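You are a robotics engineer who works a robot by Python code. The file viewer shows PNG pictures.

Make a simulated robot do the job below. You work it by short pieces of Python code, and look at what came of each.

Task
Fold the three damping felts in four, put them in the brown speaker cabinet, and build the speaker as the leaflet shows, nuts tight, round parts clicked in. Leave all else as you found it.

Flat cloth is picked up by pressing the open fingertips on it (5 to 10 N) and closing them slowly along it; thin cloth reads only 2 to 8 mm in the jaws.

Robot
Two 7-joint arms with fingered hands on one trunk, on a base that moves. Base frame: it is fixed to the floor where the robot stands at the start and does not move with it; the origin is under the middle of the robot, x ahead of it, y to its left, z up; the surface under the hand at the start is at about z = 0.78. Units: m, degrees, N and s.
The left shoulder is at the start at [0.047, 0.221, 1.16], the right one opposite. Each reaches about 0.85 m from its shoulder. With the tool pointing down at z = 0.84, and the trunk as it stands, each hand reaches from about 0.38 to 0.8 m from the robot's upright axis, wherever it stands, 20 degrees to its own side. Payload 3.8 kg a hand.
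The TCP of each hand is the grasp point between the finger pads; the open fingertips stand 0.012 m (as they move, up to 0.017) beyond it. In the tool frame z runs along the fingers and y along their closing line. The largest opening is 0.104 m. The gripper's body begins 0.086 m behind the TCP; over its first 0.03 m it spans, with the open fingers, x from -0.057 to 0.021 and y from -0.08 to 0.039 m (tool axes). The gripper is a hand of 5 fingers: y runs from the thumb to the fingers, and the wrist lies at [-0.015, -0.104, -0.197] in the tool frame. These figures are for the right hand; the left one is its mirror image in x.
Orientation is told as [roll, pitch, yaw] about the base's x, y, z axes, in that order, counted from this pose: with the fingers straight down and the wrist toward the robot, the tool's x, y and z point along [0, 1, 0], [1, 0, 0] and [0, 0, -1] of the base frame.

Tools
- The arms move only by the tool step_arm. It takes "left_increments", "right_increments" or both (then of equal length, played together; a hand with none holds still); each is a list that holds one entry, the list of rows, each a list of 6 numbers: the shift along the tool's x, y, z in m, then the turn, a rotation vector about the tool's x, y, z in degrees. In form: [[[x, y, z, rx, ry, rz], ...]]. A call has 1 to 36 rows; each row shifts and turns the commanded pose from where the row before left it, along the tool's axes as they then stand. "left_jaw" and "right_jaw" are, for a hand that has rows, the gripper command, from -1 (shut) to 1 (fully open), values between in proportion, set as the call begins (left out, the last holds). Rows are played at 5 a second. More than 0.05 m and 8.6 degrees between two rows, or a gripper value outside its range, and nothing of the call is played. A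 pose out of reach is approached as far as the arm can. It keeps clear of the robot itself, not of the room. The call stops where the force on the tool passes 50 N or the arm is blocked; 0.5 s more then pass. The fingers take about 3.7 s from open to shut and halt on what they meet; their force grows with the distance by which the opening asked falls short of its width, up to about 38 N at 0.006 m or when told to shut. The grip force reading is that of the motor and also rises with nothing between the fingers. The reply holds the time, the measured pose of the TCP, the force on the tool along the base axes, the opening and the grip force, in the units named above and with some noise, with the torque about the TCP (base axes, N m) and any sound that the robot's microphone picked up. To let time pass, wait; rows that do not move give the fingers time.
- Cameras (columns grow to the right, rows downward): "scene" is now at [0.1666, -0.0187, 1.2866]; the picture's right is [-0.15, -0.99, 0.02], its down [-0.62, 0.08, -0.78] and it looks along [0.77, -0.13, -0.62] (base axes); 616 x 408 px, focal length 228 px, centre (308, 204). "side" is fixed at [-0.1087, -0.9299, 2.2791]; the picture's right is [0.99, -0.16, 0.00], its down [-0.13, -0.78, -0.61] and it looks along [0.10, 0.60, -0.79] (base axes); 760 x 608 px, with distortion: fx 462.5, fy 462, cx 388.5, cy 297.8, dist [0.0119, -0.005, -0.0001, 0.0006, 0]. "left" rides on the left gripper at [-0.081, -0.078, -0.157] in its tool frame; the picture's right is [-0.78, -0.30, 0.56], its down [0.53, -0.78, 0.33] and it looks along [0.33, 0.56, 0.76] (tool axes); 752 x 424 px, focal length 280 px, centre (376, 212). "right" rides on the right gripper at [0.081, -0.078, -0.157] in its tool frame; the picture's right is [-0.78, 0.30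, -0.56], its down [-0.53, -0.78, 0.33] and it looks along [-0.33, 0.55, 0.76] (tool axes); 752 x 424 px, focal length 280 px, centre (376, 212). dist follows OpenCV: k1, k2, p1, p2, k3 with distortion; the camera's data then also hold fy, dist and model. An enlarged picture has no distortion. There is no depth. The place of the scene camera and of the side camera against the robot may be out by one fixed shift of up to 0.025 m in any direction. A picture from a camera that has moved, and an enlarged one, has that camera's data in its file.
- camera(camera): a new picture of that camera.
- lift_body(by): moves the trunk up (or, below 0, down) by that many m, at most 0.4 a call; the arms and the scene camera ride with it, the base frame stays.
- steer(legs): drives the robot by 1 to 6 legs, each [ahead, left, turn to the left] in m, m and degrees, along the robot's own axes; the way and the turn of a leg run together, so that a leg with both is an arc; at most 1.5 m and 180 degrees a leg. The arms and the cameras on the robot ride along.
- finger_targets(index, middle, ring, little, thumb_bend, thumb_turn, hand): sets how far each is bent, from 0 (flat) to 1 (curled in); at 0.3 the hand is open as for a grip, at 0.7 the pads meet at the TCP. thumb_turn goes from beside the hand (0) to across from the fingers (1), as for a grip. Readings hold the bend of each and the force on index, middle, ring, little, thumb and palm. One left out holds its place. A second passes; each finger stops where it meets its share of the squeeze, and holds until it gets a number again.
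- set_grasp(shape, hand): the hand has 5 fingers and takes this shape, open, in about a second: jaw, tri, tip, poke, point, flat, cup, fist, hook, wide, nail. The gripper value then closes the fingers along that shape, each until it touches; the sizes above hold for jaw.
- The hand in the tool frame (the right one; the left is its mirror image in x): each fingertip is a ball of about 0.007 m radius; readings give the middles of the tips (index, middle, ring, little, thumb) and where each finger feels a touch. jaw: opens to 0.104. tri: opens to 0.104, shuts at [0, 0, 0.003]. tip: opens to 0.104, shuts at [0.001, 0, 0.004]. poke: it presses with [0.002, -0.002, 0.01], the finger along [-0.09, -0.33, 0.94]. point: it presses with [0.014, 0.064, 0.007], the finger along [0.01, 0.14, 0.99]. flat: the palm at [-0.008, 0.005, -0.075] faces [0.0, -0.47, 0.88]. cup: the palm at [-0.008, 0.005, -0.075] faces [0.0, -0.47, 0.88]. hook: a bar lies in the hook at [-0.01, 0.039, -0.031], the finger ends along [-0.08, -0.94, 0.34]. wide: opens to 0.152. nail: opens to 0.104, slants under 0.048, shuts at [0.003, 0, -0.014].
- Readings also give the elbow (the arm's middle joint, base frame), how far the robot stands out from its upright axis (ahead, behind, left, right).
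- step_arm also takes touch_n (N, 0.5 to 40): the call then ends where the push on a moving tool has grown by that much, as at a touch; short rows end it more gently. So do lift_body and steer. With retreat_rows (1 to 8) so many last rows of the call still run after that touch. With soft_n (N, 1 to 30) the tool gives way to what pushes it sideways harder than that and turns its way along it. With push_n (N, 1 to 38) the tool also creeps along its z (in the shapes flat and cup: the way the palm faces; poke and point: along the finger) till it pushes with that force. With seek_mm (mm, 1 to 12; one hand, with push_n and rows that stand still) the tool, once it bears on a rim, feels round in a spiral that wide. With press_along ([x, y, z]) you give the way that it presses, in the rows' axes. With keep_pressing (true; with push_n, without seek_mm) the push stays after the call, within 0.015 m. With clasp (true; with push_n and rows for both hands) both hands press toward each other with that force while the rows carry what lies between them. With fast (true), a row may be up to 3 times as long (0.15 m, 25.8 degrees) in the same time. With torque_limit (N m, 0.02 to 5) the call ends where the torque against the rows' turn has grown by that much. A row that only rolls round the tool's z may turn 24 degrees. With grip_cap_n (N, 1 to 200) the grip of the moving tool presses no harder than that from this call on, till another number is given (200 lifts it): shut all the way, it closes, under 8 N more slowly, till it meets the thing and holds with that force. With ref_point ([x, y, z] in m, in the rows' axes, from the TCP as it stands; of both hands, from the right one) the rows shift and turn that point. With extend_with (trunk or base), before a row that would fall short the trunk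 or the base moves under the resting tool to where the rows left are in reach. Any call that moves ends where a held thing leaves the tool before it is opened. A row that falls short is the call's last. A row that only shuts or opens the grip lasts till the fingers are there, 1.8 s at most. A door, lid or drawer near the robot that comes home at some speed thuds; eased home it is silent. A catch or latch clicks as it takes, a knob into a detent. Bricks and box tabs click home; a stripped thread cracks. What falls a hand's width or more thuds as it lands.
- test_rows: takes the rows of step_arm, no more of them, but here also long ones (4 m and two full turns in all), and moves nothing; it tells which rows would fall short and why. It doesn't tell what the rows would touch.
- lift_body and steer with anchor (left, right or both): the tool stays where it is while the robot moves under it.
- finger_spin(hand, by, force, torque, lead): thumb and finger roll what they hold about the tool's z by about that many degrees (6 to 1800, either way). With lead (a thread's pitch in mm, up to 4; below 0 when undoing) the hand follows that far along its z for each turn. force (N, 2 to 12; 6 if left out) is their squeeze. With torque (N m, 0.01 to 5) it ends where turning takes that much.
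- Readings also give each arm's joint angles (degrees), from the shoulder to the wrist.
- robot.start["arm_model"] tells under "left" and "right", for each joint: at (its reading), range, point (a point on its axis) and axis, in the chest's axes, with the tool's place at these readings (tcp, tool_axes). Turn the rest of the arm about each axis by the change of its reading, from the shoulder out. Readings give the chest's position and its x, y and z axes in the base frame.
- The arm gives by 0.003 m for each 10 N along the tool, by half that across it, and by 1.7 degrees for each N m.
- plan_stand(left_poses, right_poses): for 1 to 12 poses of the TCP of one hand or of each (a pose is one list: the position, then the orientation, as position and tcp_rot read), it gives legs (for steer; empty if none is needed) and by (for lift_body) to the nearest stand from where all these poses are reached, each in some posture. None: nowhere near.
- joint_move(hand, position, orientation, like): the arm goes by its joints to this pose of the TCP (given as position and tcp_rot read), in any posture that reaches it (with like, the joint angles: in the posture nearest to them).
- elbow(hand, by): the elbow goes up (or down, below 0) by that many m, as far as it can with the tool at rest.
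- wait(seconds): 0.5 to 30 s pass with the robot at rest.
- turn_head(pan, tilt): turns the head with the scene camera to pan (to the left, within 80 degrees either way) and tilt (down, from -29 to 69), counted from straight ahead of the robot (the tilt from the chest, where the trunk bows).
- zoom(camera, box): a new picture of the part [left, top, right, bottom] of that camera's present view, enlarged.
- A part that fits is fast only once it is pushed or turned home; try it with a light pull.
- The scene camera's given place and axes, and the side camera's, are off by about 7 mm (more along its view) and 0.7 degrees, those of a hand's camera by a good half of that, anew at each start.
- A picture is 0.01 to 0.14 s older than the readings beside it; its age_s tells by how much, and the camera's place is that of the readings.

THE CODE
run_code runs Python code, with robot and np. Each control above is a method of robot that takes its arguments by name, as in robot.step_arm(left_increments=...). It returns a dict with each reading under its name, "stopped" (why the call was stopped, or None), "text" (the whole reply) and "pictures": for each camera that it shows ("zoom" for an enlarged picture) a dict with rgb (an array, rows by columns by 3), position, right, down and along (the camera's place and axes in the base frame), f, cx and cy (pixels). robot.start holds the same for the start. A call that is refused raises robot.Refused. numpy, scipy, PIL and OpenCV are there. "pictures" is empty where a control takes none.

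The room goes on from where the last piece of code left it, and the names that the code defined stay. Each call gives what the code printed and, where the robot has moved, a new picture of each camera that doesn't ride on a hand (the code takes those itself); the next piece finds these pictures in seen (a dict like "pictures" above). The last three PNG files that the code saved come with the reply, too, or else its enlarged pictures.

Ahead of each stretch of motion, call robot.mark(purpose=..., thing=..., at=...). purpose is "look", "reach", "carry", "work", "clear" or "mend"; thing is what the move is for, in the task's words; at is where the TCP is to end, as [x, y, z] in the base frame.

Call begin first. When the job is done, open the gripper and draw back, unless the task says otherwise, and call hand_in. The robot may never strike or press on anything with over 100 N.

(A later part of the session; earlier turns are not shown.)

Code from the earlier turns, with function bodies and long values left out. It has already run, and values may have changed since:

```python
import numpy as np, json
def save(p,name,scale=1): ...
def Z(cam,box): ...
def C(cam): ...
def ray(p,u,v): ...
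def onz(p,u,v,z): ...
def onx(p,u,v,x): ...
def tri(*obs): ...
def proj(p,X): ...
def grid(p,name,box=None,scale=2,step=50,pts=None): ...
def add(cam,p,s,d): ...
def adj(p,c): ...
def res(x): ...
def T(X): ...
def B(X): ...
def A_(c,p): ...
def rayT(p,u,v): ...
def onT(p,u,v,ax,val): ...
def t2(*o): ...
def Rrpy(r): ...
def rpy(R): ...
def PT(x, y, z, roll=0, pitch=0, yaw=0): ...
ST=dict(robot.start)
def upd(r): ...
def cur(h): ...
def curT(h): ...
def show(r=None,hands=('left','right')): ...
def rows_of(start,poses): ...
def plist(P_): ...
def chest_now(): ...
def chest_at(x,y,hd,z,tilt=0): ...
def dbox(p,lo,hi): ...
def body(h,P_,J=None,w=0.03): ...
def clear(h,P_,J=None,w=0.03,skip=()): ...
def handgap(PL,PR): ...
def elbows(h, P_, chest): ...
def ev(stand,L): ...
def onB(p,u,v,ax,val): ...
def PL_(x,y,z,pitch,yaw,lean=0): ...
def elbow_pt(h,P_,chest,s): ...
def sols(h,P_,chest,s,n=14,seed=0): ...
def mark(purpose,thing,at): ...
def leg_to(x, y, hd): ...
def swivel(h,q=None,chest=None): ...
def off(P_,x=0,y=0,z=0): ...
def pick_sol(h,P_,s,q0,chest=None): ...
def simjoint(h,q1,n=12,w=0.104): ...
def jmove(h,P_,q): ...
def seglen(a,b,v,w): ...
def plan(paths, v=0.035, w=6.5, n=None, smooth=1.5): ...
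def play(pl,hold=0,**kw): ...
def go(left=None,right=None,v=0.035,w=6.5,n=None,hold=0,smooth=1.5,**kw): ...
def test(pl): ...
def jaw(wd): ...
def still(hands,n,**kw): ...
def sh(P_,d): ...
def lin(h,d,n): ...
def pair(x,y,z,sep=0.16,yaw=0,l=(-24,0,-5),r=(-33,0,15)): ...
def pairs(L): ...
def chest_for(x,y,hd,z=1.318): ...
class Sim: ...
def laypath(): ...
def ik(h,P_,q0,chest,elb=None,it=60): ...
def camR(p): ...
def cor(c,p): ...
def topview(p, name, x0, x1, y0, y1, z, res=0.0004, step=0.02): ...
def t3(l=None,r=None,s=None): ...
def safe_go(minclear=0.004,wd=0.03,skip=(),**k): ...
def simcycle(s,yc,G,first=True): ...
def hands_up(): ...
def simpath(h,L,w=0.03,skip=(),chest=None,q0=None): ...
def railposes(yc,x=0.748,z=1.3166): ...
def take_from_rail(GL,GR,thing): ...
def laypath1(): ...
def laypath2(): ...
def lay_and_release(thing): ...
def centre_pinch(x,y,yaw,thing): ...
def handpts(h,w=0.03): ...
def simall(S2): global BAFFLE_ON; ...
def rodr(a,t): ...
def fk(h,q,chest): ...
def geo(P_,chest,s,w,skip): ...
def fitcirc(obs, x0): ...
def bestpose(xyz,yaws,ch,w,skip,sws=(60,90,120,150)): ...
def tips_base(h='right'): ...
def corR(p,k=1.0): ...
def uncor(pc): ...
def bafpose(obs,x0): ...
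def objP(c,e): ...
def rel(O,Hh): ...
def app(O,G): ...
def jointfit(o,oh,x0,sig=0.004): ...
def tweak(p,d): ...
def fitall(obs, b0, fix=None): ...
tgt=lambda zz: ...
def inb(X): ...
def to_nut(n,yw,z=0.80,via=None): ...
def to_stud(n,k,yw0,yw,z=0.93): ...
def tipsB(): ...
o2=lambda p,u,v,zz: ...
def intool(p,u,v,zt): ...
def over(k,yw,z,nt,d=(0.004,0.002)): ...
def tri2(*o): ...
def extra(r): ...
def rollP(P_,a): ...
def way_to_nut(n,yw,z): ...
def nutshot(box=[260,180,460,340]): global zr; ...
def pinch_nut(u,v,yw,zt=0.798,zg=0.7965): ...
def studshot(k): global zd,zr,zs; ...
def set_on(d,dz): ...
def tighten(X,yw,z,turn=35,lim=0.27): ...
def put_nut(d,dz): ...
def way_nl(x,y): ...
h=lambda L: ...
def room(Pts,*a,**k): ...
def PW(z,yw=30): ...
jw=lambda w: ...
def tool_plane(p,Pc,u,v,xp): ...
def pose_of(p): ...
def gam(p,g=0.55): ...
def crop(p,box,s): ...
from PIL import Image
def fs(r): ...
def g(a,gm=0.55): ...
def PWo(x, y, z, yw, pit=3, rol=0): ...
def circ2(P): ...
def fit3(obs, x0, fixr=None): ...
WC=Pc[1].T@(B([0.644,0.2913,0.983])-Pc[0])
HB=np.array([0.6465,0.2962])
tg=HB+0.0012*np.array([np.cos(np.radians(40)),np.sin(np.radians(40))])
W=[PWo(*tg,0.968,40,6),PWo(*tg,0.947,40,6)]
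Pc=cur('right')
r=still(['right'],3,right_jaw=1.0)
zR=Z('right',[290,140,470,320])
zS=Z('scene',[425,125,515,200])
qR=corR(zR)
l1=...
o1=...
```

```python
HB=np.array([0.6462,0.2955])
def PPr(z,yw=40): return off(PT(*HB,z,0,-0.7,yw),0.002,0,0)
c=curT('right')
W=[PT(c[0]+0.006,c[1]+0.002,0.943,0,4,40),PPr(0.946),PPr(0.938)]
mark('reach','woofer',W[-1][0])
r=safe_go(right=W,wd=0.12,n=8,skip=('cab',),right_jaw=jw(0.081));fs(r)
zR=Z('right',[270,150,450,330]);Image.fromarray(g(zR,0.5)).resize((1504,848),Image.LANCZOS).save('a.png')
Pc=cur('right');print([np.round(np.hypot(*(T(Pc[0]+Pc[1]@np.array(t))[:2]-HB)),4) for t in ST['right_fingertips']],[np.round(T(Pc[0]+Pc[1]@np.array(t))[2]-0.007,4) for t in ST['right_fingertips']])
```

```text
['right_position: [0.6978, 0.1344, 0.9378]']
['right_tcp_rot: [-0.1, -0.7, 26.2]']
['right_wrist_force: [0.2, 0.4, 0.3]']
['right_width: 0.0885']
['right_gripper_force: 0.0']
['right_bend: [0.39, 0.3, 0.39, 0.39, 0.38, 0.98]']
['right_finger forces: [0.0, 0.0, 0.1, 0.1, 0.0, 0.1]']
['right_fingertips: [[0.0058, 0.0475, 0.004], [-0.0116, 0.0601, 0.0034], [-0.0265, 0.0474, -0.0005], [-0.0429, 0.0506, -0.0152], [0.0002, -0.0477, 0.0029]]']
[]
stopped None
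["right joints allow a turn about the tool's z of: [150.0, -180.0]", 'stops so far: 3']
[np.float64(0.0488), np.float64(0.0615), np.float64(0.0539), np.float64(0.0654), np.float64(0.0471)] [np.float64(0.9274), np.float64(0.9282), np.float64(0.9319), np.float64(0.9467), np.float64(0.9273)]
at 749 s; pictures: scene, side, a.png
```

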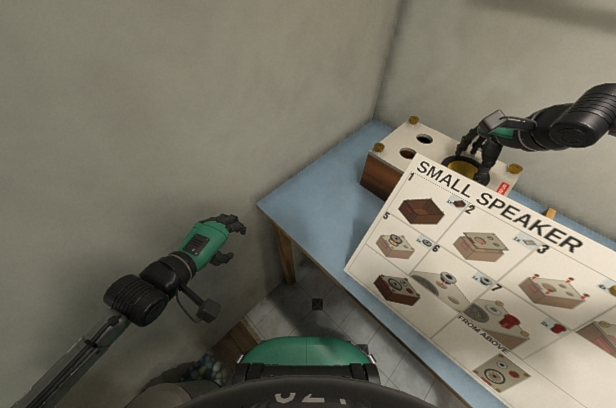

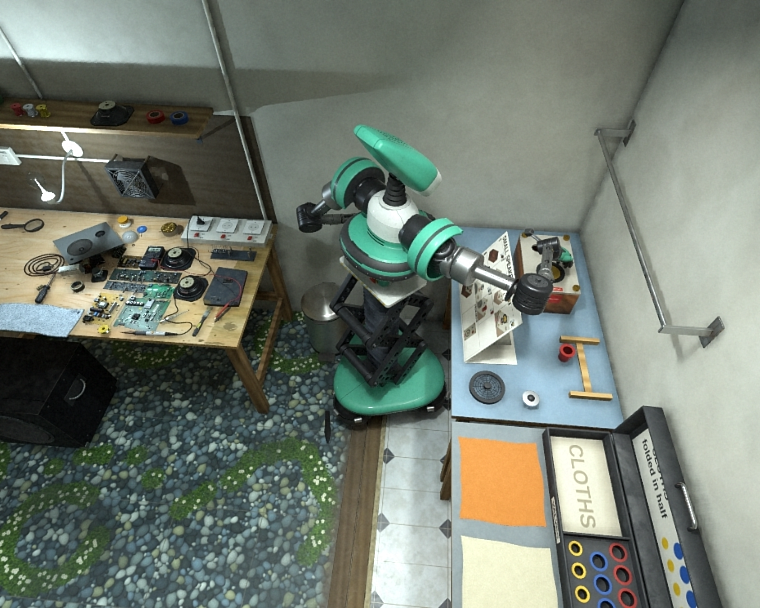

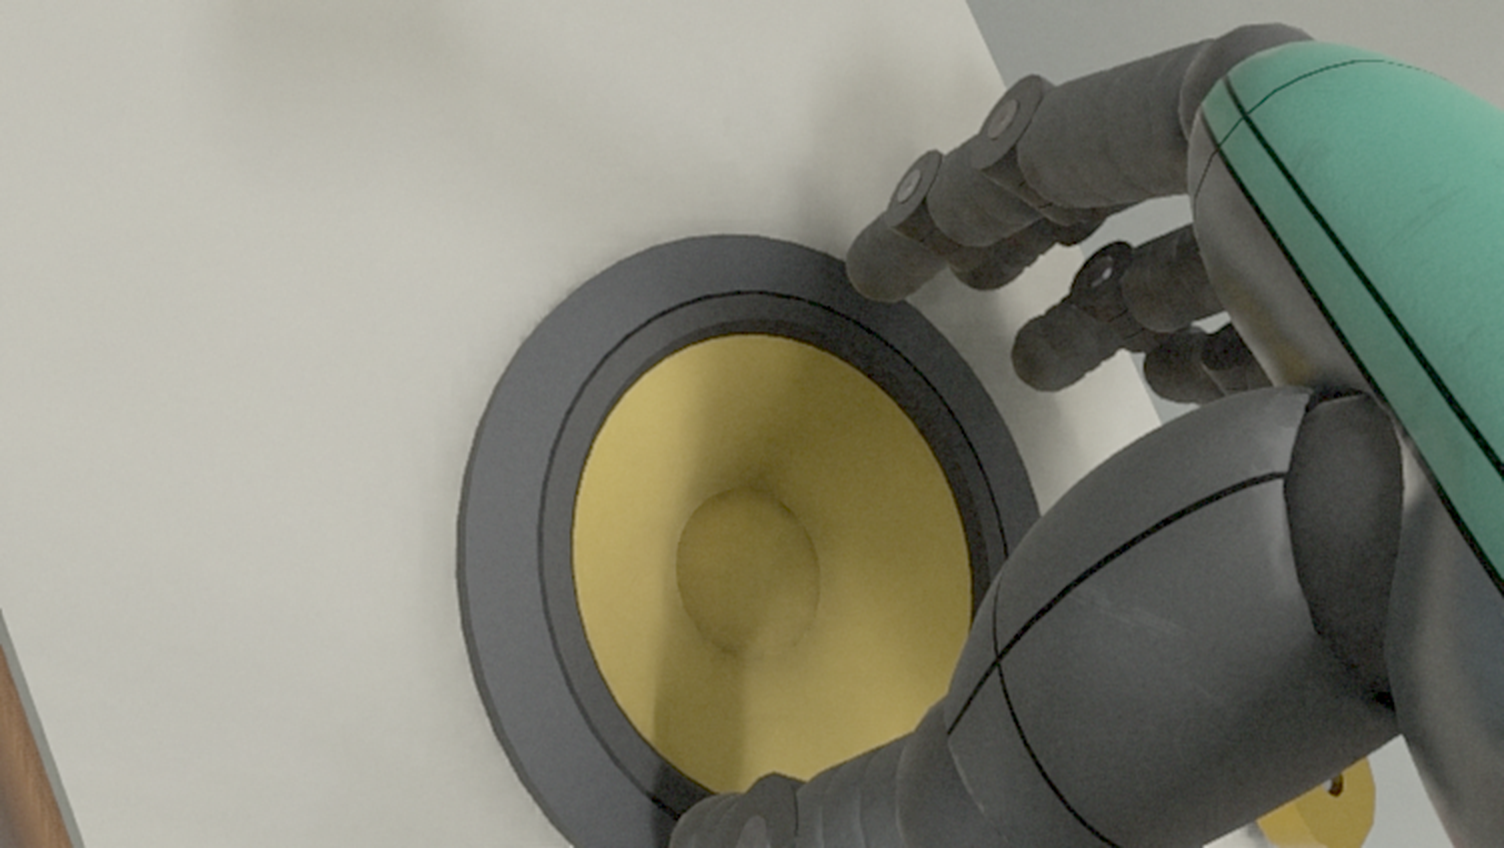

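```python
mark('work','woofer',PPr(0.928)[0])
r=go(right=[PPr(0.934)],n=2,right_jaw=jw(0.081));fs(r)
r=still(['right'],8,push_n=20);fs(r)
print(curT('right'))
zR=Z('right',[270,150,450,330]);Image.fromarray(g(zR,0.5)).resize((1504,848),Image.LANCZOS).save('a.png')
```

```text
['right_position: [0.6967, 0.1346, 0.9343]']
['right_tcp_rot: [-0.1, -0.7, 26.2]']
['right_wrist_force: [0.3, 0.3, 0.5]']
['right_width: 0.0821']
['right_gripper_force: 0.0']
['right_bend: [0.39, 0.39, 0.39, 0.42, 0.38, 0.99]']
['right_finger forces: [0.0, 0.0, 0.0, 0.0, 0.0, 0.0]']
['right_fingertips: [[0.0066, 0.0474, 0.0042], [-0.0112, 0.0468, 0.0052], [-0.0265, 0.0474, -0.0005], [-0.0428, 0.045, -0.014], [0.0002, -0.0477, 0.0029]]']
[]
stopped None
["right joints allow a turn about the tool's z of: [150.0, -180.0]", 'stops so far: 3']
['right_position: [0.6978, 0.1354, 0.93]']
['right_tcp_rot: [-0.1, -2.2, 26.0]']
['right_wrist_force: [-2.7, -3.9, 21.8]']
['right_width: 0.0794']
['right_gripper_force: 0.0']
['right_bend: [0.39, 0.4, 0.39, 0.42, 0.39, 0.99]']
['right_finger forces: [0.0, 14.2, 0.0, 0.0, 7.8, 0.0]']
['right_fingertips: [[0.0066, 0.0474, 0.0042], [-0.0112, 0.0468, 0.0052], [-0.0265, 0.0474, -0.0005], [-0.0428, 0.045, -0.014], [-0.0009, -0.0494, 0.0033]]']
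['right_touch: [-, [-0.0078, 0.0471, 0.0119], -, -, [-0.0008, -0.0501, 0.0083]]']
stopped None
["right joints allow a turn about the tool's z of: [150.0, -20.0]", 'stops so far: 3']
[ 0.6452  0.2984  0.93   -0.1    -2.2    39.8373]
at 752 s; pictures: scene, side, a.png
```

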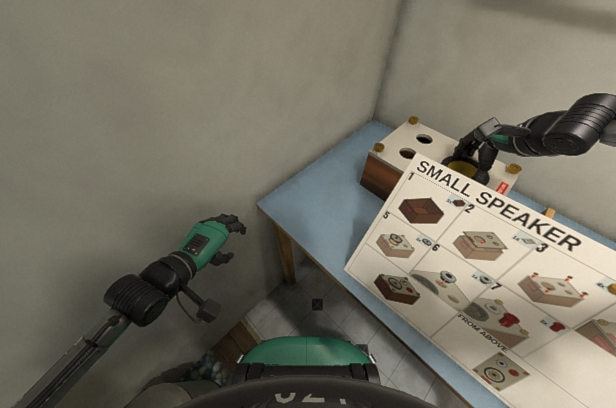

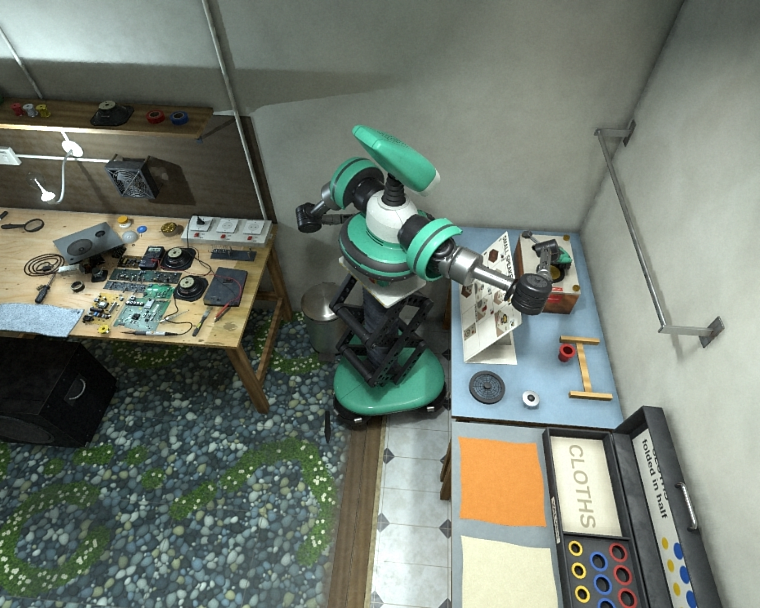

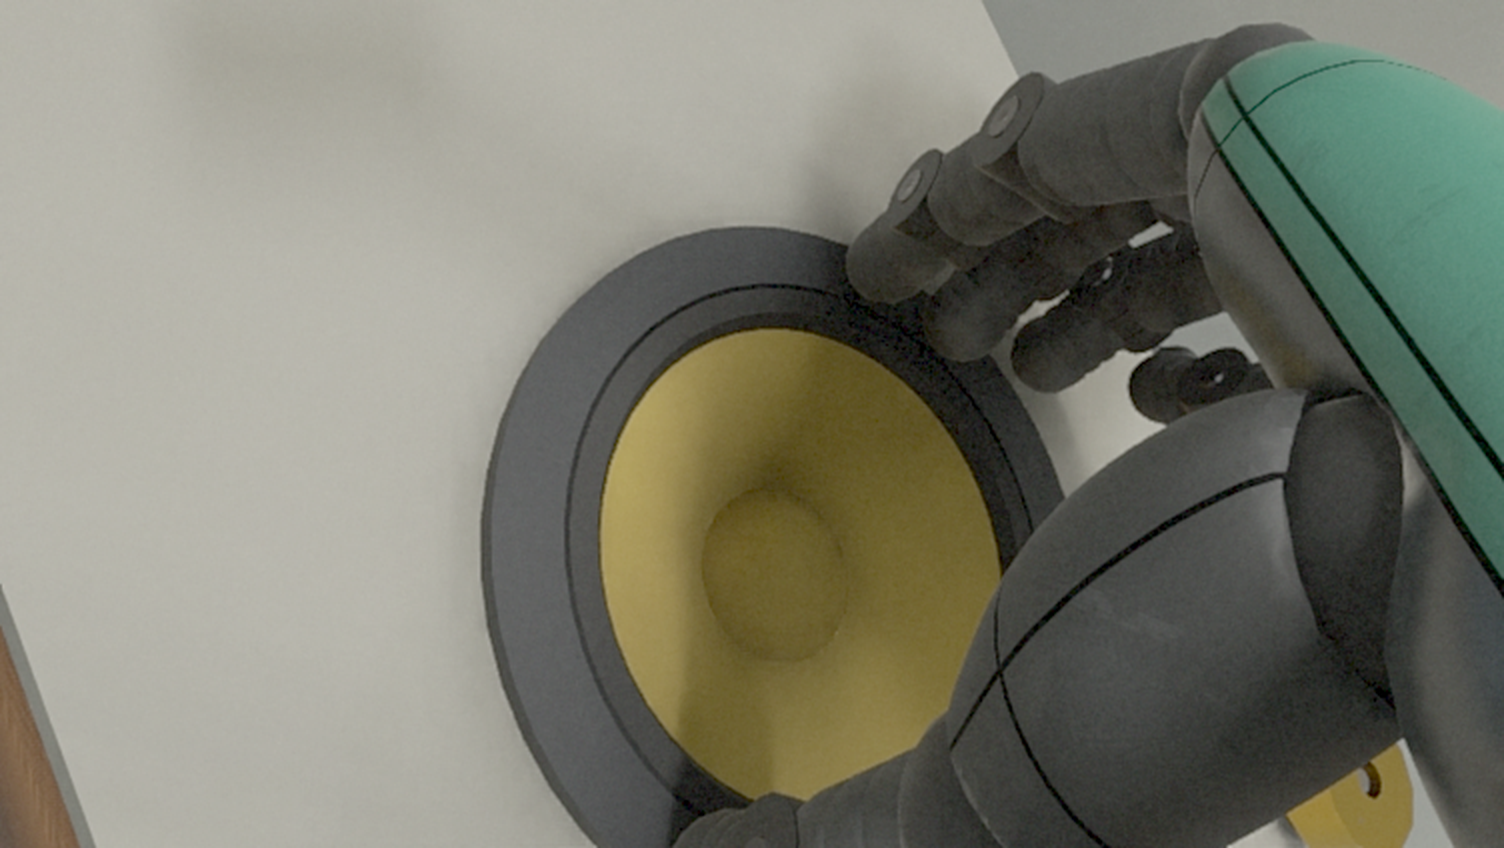

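```python
print([k for k in r.keys()])
qR=corR(zR)
l1=[(780,285),(700,297),(630,350),(585,425),(567,520),(573,600),(600,690),(645,768),(850,301),(925,345),(985,420),(1030,525)]
o1=[(760,227),(670,240),(590,290),(525,370),(497,460),(490,550),(500,650),(530,740),(590,830),(840,244),(1010,390),(1060,490)]
print(fit3([(qR,l1,0),(qR,o1,1)],[0.646,0.296,0.92,0,0,0.043,0.053],{1:0.053}))
pD=Z('side',[530,250,590,305]);Image.fromarray(g(pD,0.7)).save('d.png')
```

```text
['stopped', 'text', 't', 'left_position', 'left_tcp_rot', 'left_wrist_force', 'left_mean force', 'left_wrist_torque', 'left_width', 'left_gripper_force', 'left_shape', 'left_bend', 'left_finger forces', 'left_fingertips', 'left_joint angles', 'left_elbow', 'right_position', 'right_tcp_rot', 'right_wrist_force', 'right_mean force', 'right_wrist_torque', 'right_width', 'right_gripper_force', 'right_shape', 'right_bend', 'right_finger forces', 'right_fingertips', 'right_touch', 'right_joint angles', 'right_elbow', "right joints allow a turn about the tool's z of", 'trunk travel left (down, up)', 'robot x, y, heading', 'stands out', 'chest position', 'chest axes', 'head pan, tilt', 'stops so far', 'pictures']
(array([ 0.6442,  0.2941,  0.9244,  0.0248, -0.0133,  0.0429,  0.053 ]), 0.0003)
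at 752 s; pictures: d.png
```

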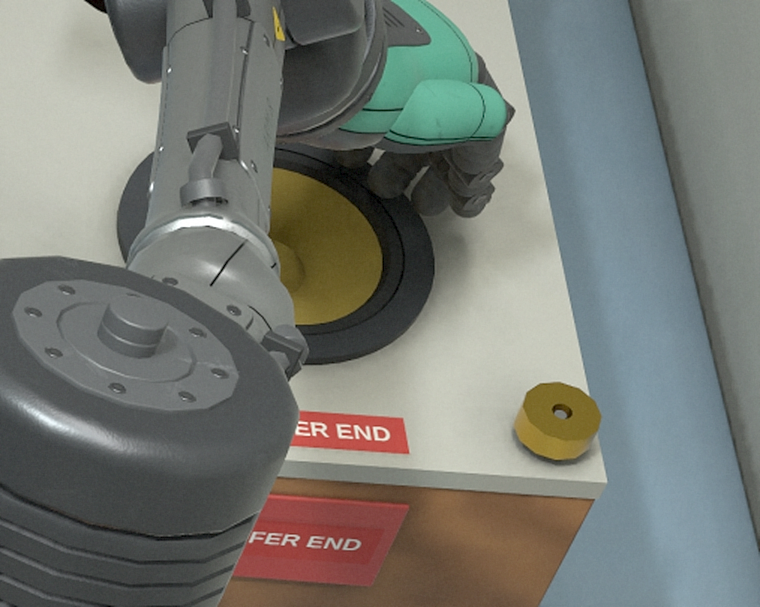

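```python
r=still(['right'],7,push_n=35);fs(r)
print(curT('right'))
zR2=Z('right',[270,150,450,330]);Image.fromarray(g(zR2,0.5)).resize((1504,848),Image.LANCZOS).save('a.png')
pD2=Z('side',[530,250,590,305]);Image.fromarray(g(pD2,0.7)).save('d.png')
```

```text
['right_position: [0.6976, 0.1357, 0.9299]']
['right_tcp_rot: [-0.2, -2.2, 26.0]']
['right_wrist_force: [-3.9, -7.1, 36.2]']
['right_width: 0.0821']
['right_gripper_force: 0.0']
['right_bend: [0.39, 0.4, 0.39, 0.41, 0.37, 0.99]']
['right_finger forces: [0.0, 19.2, 0.0, 0.1, 17.5, 0.1]']
['right_fingertips: [[0.0066, 0.0474, 0.0042], [-0.0112, 0.0468, 0.0052], [-0.0265, 0.0474, -0.0005], [-0.0424, 0.0453, -0.0135], [-0.0009, -0.0487, 0.0035]]']
['right_touch: [-, [-0.0073, 0.0473, 0.012], -, -, [-0.0013, -0.049, 0.0086]]']
stopped None
["right joints allow a turn about the tool's z of: [150.0, -20.0]", 'stops so far: 3']
[ 0.6449  0.2986  0.9299 -0.2    -2.2    39.8373]
at 753 s; pictures: scene, side, a.png, d.png
```

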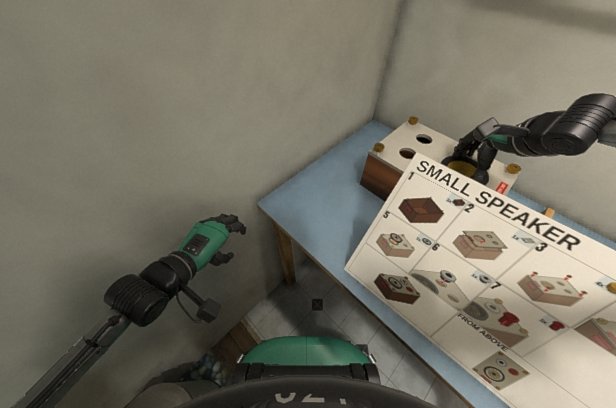

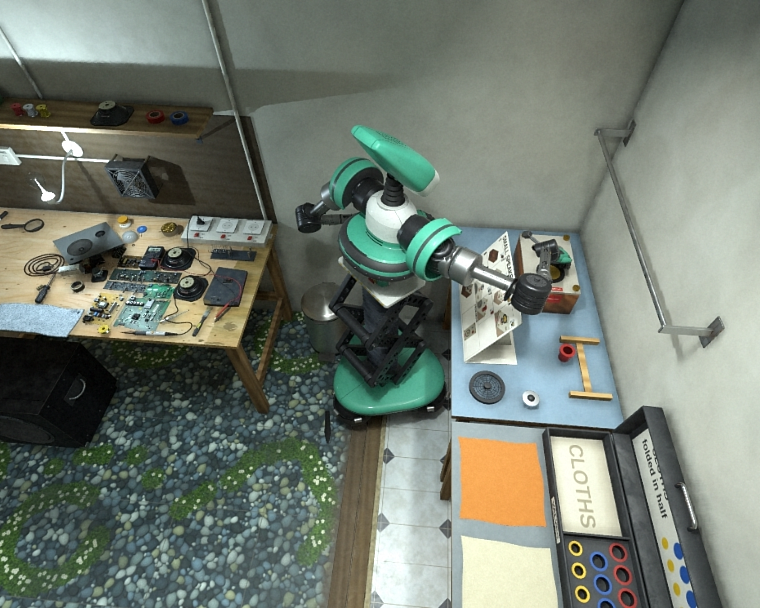

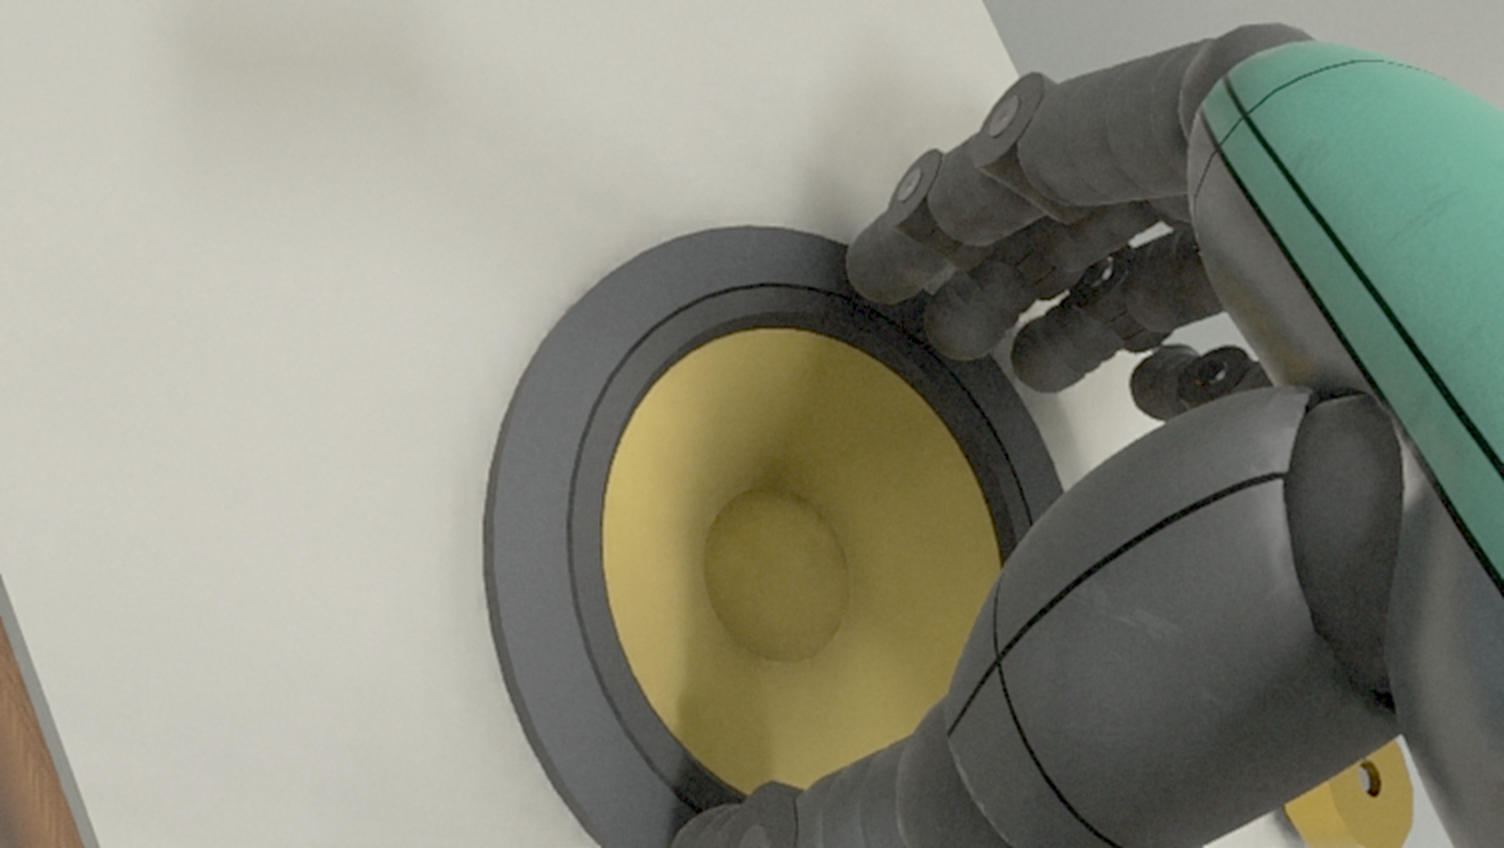

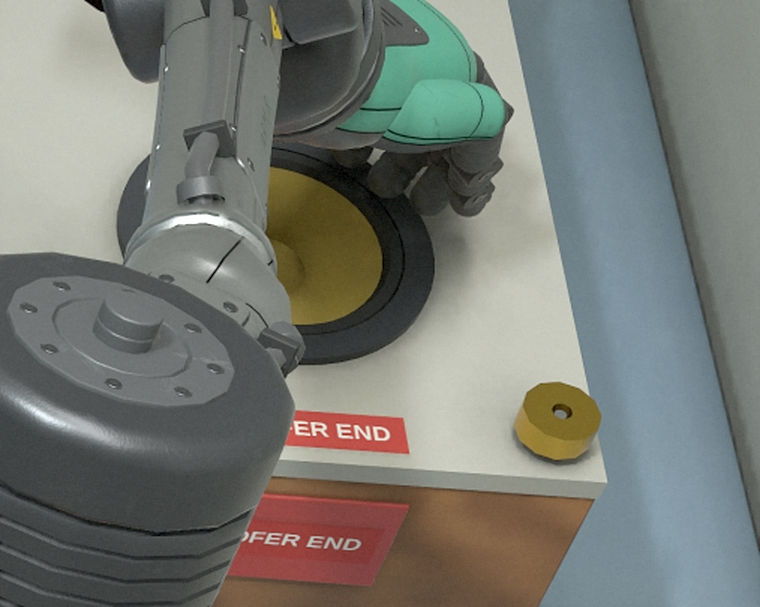

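```python
qS=cor('S',zS)
# after release (scene): flange top outer edge, dark line, port hole
oo=[(300,425),(325,380),(370,348),(420,334),(470,330),(560,340),(640,368),(708,405)]
ll=[(352,447),(360,412),(400,378),(470,361),(540,366),(620,390),(700,432)]
ph=[(32,135),(45,106),(85,94),(130,98),(180,120),(208,148),(214,172),(195,198),(150,206),(100,198),(55,175)]
print('port hole (scene)',circ2([o2(qS,u,v,0.917) for u,v in ph]))
for z in (0.917,0.921,0.925): print(z,circ2([o2(qS,u,v,z) for u,v in oo]),circ2([o2(qS,u,v,z) for u,v in ll]))
qD=cor('D',pD2)
ld=[(290,168),(335,180),(375,205),(398,238),(404,268),(392,303),(360,328),(310,340)]
yd=[(275,168),(320,182),(360,212),(380,248),(378,283),(355,310),(310,324)]
od=[(400,192),(425,225),(435,262),(428,300),(405,333),(365,355),(315,363),(150,155),(128,180),(117,215),(124,250)]
for z in (0.9225,0.9265,0.9305): print(z,circ2([onT(qD,u,v,2,z) for u,v in yd]),circ2([onT(qD,u,v,2,z) for u,v in od]))
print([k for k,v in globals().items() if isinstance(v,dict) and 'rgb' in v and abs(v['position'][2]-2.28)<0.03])
Image.fromarray(g(pD2,0.45)).resize((1520,1216),Image.LANCZOS).crop((200,250,1000,800)).resize((1600,1100),Image.LANCZOS).save('d.png')
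```

```text
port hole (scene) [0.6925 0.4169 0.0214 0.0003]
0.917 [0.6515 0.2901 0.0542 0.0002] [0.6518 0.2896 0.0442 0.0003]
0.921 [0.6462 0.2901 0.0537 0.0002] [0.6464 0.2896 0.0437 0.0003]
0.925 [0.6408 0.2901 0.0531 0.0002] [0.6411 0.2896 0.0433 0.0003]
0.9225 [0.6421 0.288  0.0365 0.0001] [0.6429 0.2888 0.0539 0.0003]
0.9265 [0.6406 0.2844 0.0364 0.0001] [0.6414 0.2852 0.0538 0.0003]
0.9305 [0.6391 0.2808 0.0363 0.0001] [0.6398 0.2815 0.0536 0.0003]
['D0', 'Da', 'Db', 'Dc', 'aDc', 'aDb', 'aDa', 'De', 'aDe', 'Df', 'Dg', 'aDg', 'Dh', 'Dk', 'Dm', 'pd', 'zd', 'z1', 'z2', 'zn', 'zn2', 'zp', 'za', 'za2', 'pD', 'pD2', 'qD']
at 753 s; pictures: d.png
```

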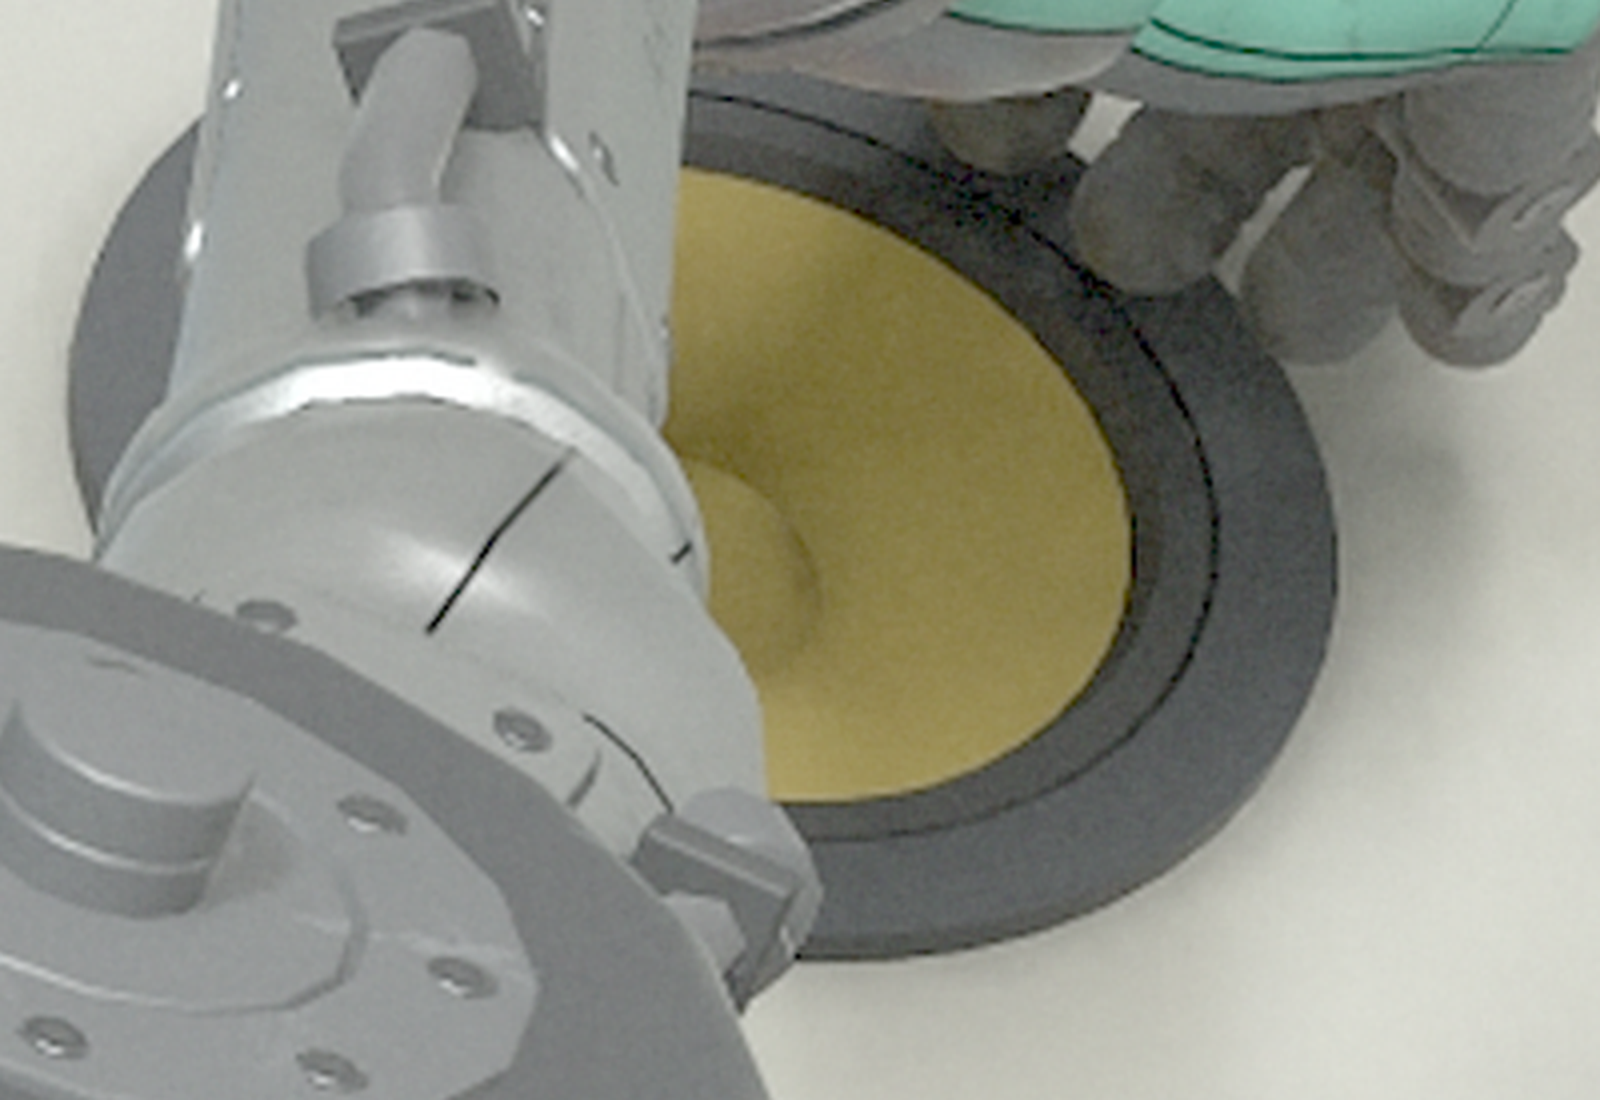

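```python
zg=Z('side',[455,335,615,425]);save(zg,'d.png',2)
zg2=Z('side',[462,362,512,412]);Image.fromarray(g(zg2,0.6)).save('a.png')
```

```text
at 753 s; pictures: d.png, a.png
```

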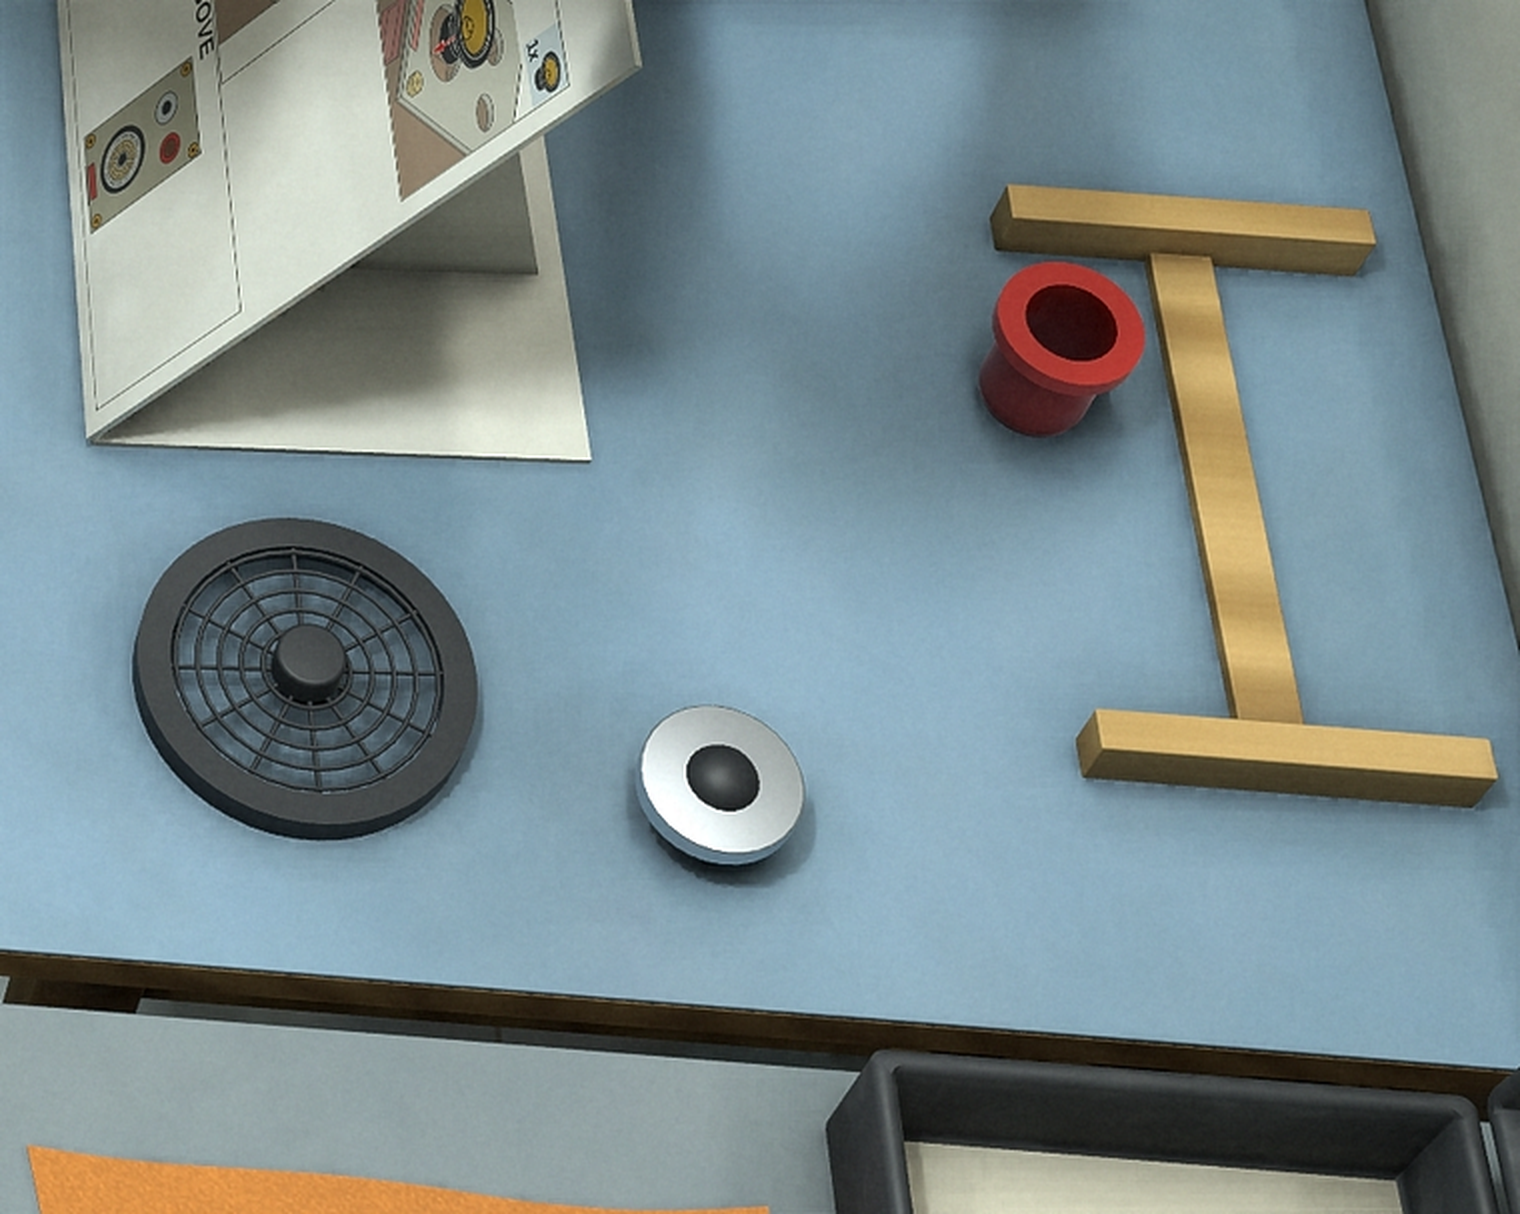

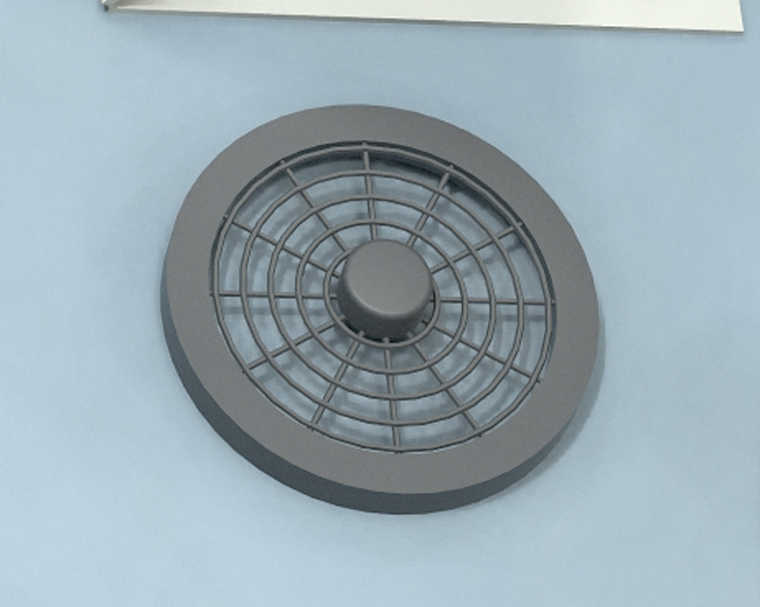

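```python
qg=cor('D',zg2)
ring=[(355,104),(260,127),(195,185),(165,270),(178,355),(235,430),(320,482),(410,493),(500,470),(570,405),(599,320),(580,235),(520,160),(440,117)]
for z in (0.796,0.799): print('ring',z,circ2([onT(qg,u,v,2,z) for u,v in ring]))
for z in (0.806,0.81,0.814): print('knob',z,np.round(onT(qg,388,279,2,z),4))
qz=cor('D',zg)
tw=[(705,706),(660,725),(641,765),(655,812),(695,845),(745,853),(790,830),(805,790),(790,745),(750,713)]
po=[(1058,262),(1010,280),(994,315),(1005,352),(1045,380),(1095,383),(1135,360),(1144,325),(1125,287),(1095,268)]
print('tw',circ2([o2(qz,u,v,0.816) for u,v in tw]),'port',circ2([o2(qz,u,v,0.84) for u,v in po]))
print('leaflet base corners',o2(qz,88,443,0.788),o2(qz,591,460,0.788),'top',o2(qz,642,68,1.05))
GR=np.array([0.406,-0.151]);TW=np.array([0.549,-0.191]);PO=np.array([0.691,-0.004])
HT=np.array([0.6119,0.4235]);HP=np.array([0.6934,0.4225])
for st in [(0.024,0.207,44.6,1.229),(0.02,0.16,35,1.229),(0.02,0.12,35,1.229),(0.02,0.12,25,1.229),(0.02,0.12,35,1.20),(0.02,0.16,25,1.229)]:
    ch=chest_for(*st)
    print(st)
    for nm,xyz,yws in(('grille',(*GR,0.808),(-60,-45,-30,-15,0,15)),('tw',(*TW,0.815),(-45,-30,-15,0,15)),('port',(*PO,0.84),(-30,-15,0,15,30)),('HB',(*HB,0.94),(15,30,45,60)),('HT',(*HT,0.93),(15,30,45,60,75)),('HP',(*HP,0.93),(15,30,45,60,75))):
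        print('   ',nm,bestpose(xyz,yws,ch,0.06,('cab','table'),sws=(60,75,90,105,120)))
```

```text
ring 0.796 [ 0.4032 -0.1497  0.062   0.001 ]
ring 0.799 [ 0.4027 -0.1513  0.0619  0.001 ]
knob 0.806 [ 0.4038 -0.1501  0.806 ]
knob 0.81 [ 0.403  -0.1522  0.81  ]
knob 0.814 [ 0.4023 -0.1543  0.814 ]
tw [ 0.5449 -0.1924  0.0287  0.0005] port [ 0.686  -0.0067  0.0277  0.0013]
leaflet base corners [ 0.3268 -0.0575  0.788 ] [ 0.5167 -0.0494  0.788 ] top [ 0.4777 -0.0539  1.05  ]
(0.024, 0.207, 44.6, 1.229)
    grille (0.04, 15, 120, 0.361, 19, 0.074)
    tw (0.04, 15, 120, 0.448, 45, 0.05)
    port (0.04, 30, 120, 0.47, 79, 0.054)
    HB (0.04, 60, 120, 0.433, 66, 0.062)
    HT (0.04, 75, 120, 0.478, 48, 0.041)
    HP (0.04, 75, 120, 0.547, 43, 0.098)
(0.02, 0.16, 35, 1.229)
    grille (0.04, 15, 120, 0.321, 39, 0.074)
    tw (0.04, 15, 120, 0.42, 63, 0.05)
    port (0.04, 30, 120, 0.479, 80, 0.061)
    HB (0.04, 60, 120, 0.486, 45, 0.062)
    HT (0.04, 75, 120, 0.543, 25, 0.041)
    HP (np.float64(0.03006170496620153), 30, 120, 0.575, 16, 0.089)
(0.02, 0.12, 35, 1.229)
    grille (0.04, 15, 120, 0.299, 44, 0.074)
    tw (0.04, 15, 120, 0.399, 66, 0.05)
    port (0.04, 30, 120, 0.475, 75, 0.067)
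    HB (0.04, 60, 120, 0.504, 38, 0.062)
    HT (0.04, 60, 120, 0.552, 17, 0.041)
    HP (-1,)
(0.02, 0.12, 25, 1.229)
    grille (0.04, 15, 120, 0.304, 65, 0.074)
    tw (0.04, 15, 105, 0.411, 74, 0.05)
    port (0.04, 30, 120, 0.502, 58, 0.064)
    HB (0.04, 60, 120, 0.542, 22, 0.062)
    HT (np.float64(0.022456112196894473), 45, 120, 0.583, -1, 0.057)
    HP (-1,)
(0.02, 0.12, 35, 1.2)
    grille (0.04, 15, 120, 0.278, 40, 0.074)
    tw (0.04, 15, 120, 0.383, 63, 0.05)
    port (0.04, 30, 120, 0.46, 76, 0.066)
    HB (0.04, 60, 120, 0.494, 40, 0.062)
    HT (0.04, 75, 120, 0.557, 19, 0.041)
    HP (np.float64(0.013937561613265648), 30, 120, 0.591, 9, 0.089)
(0.02, 0.16, 25, 1.229)
    grille (0.04, 15, 120, 0.322, 59, 0.074)
    tw (0.04, 15, 120, 0.429, 80, 0.05)
    port (0.04, 30, 120, 0.504, 63, 0.059)
    HB (0.04, 60, 120, 0.523, 29, 0.062)
    HT (0.04, 60, 120, 0.565, 8, 0.041)
    HP (-1,)
at 753 s; pictures: none, as the robot has not moved
```

```python
print(robot.start['arm_model']['right'] if False else [j['range'] for j in robot.start['arm_model']['right']['joints']] if 'joints' in robot.start['arm_model']['right'] else robot.start['arm_model']['right'].keys())
print(swivel('right',ST['right_joint angles'],chest_now()))
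def toG(yw,pit=0): return [PT(*HB,0.99,0,0,40),PT(0.63,0.12,1.0,0,0,(40+yw)/2+5),PT(0.58,-0.10,0.96,0,0,yw+8),PT(0.46,-0.165,0.89,0,pit,yw),PT(*GR,0.86,0,pit,yw)]
for yw in (15,0,-20,-40):
  with Sim() as s:
    print('yaw',yw)
    W=toG(yw)
    s.go('toG',{'right':W},w=0.05,v=0.035,skip=('cab',))
    s.go('down',{'right':[PT(*GR,0.808,0,0,yw)]},w=0.05,v=0.02,skip=('table',))
    s.go('back',{'right':W[::-1]},w=0.03,v=0.035,skip=('table',))
    s.go('down',{'right':[PT(*HB,0.94,0,0,40)]},w=0.03,v=0.02,skip=('cab',))
```

```text
dict_keys(['at', 'range', 'point', 'axis', 'slides', 'tcp', 'tool_axes'])
(102.3, 0.412)
yaw 15
   toG r (0.037, 'leaf', 19) row 15 / 22 err 0.0287 [  47  145 -128  129   88   21    0] (161.6, 0.323, -0.081)
   down r (0.068, 'leaf', 2) row 0 / 5 err 0.0002 [  61  140 -137  122   95   19  -13] (156.9, 0.353, -0.192)
   back r (0.038, 'leaf', 19) row 6 / 21 err 0.0001 [-24 142  -5 110  81 -13  65] (149.0, 0.404, 0.025)
   down r (0.061, 'leaf', 19) row 3 / 4 err 0.0 [-33 130   3 108  62 -20  75] (138.6, 0.412, 0.022)
yaw 0
   toG r (0.028, 'leaf', 19) row 16 / 22 err 0.0027 [  44  143 -127  134  -60  -27  162] (164.7, 0.3, -0.081)
   down r (0.06, 'leaf', 19) row 4 / 5 err 0.0002 [  54  135 -136  127  -55  -30  155] (164.7, 0.332, -0.187)
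   back r (0.027, 'leaf', 19) row 6 / 21 err 0.0011 [-24 143  -6 110  81 -12  66] (151.0, 0.404, 0.031)
   down r (0.061, 'leaf', 19) row 3 / 4 err 0.0 [-33 131   3 108  61 -20  75] (139.2, 0.412, 0.026)
yaw -20
   toG r (0.011, 'leaf', 19) row 17 / 22 err 0.0002 [  49  145 -127  139  -25  -34  143] (157.2, 0.273, -0.081)
   down r (0.031, 'leaf', 19) row 4 / 5 err 0.0002 [  62  138 -138  132  -25  -38  138] (154.5, 0.308, -0.194)
   back r (0.01, 'leaf', 19) row 5 / 21 err 0.0002 [-24 143  -6 110  81 -12  66] (151.0, 0.404, 0.031)
   down r (0.061, 'leaf', 19) row 3 / 4 err 0.0 [-33 131   3 108  61 -20  75] (139.2, 0.412, 0.026)
yaw -40
   toG r (-0.01, 'leaf', 19) row 18 / 22 err 0.008 [  56  144 -126  141    0  -46  136] (146.8, 0.265, -0.081)
   down r (-0.001, 'leaf', 19) row 4 / 5 err 0.0048 [  69  139 -138  135   -4  -51  134] (143.0, 0.293, -0.206)
   back r (-0.01, 'leaf', 19) row 4 / 22 err 0.0024 [ 52  79 -50 110  60 -61  38] (84.1, 0.404, -0.088)
   down r (0.059, 'leaf', 20) row 3 / 4 err 0.0001 [ 44  77 -48 108  55 -56  40] (85.2, 0.412, -0.086)
at 753 s; pictures: none, as the robot has not moved
```

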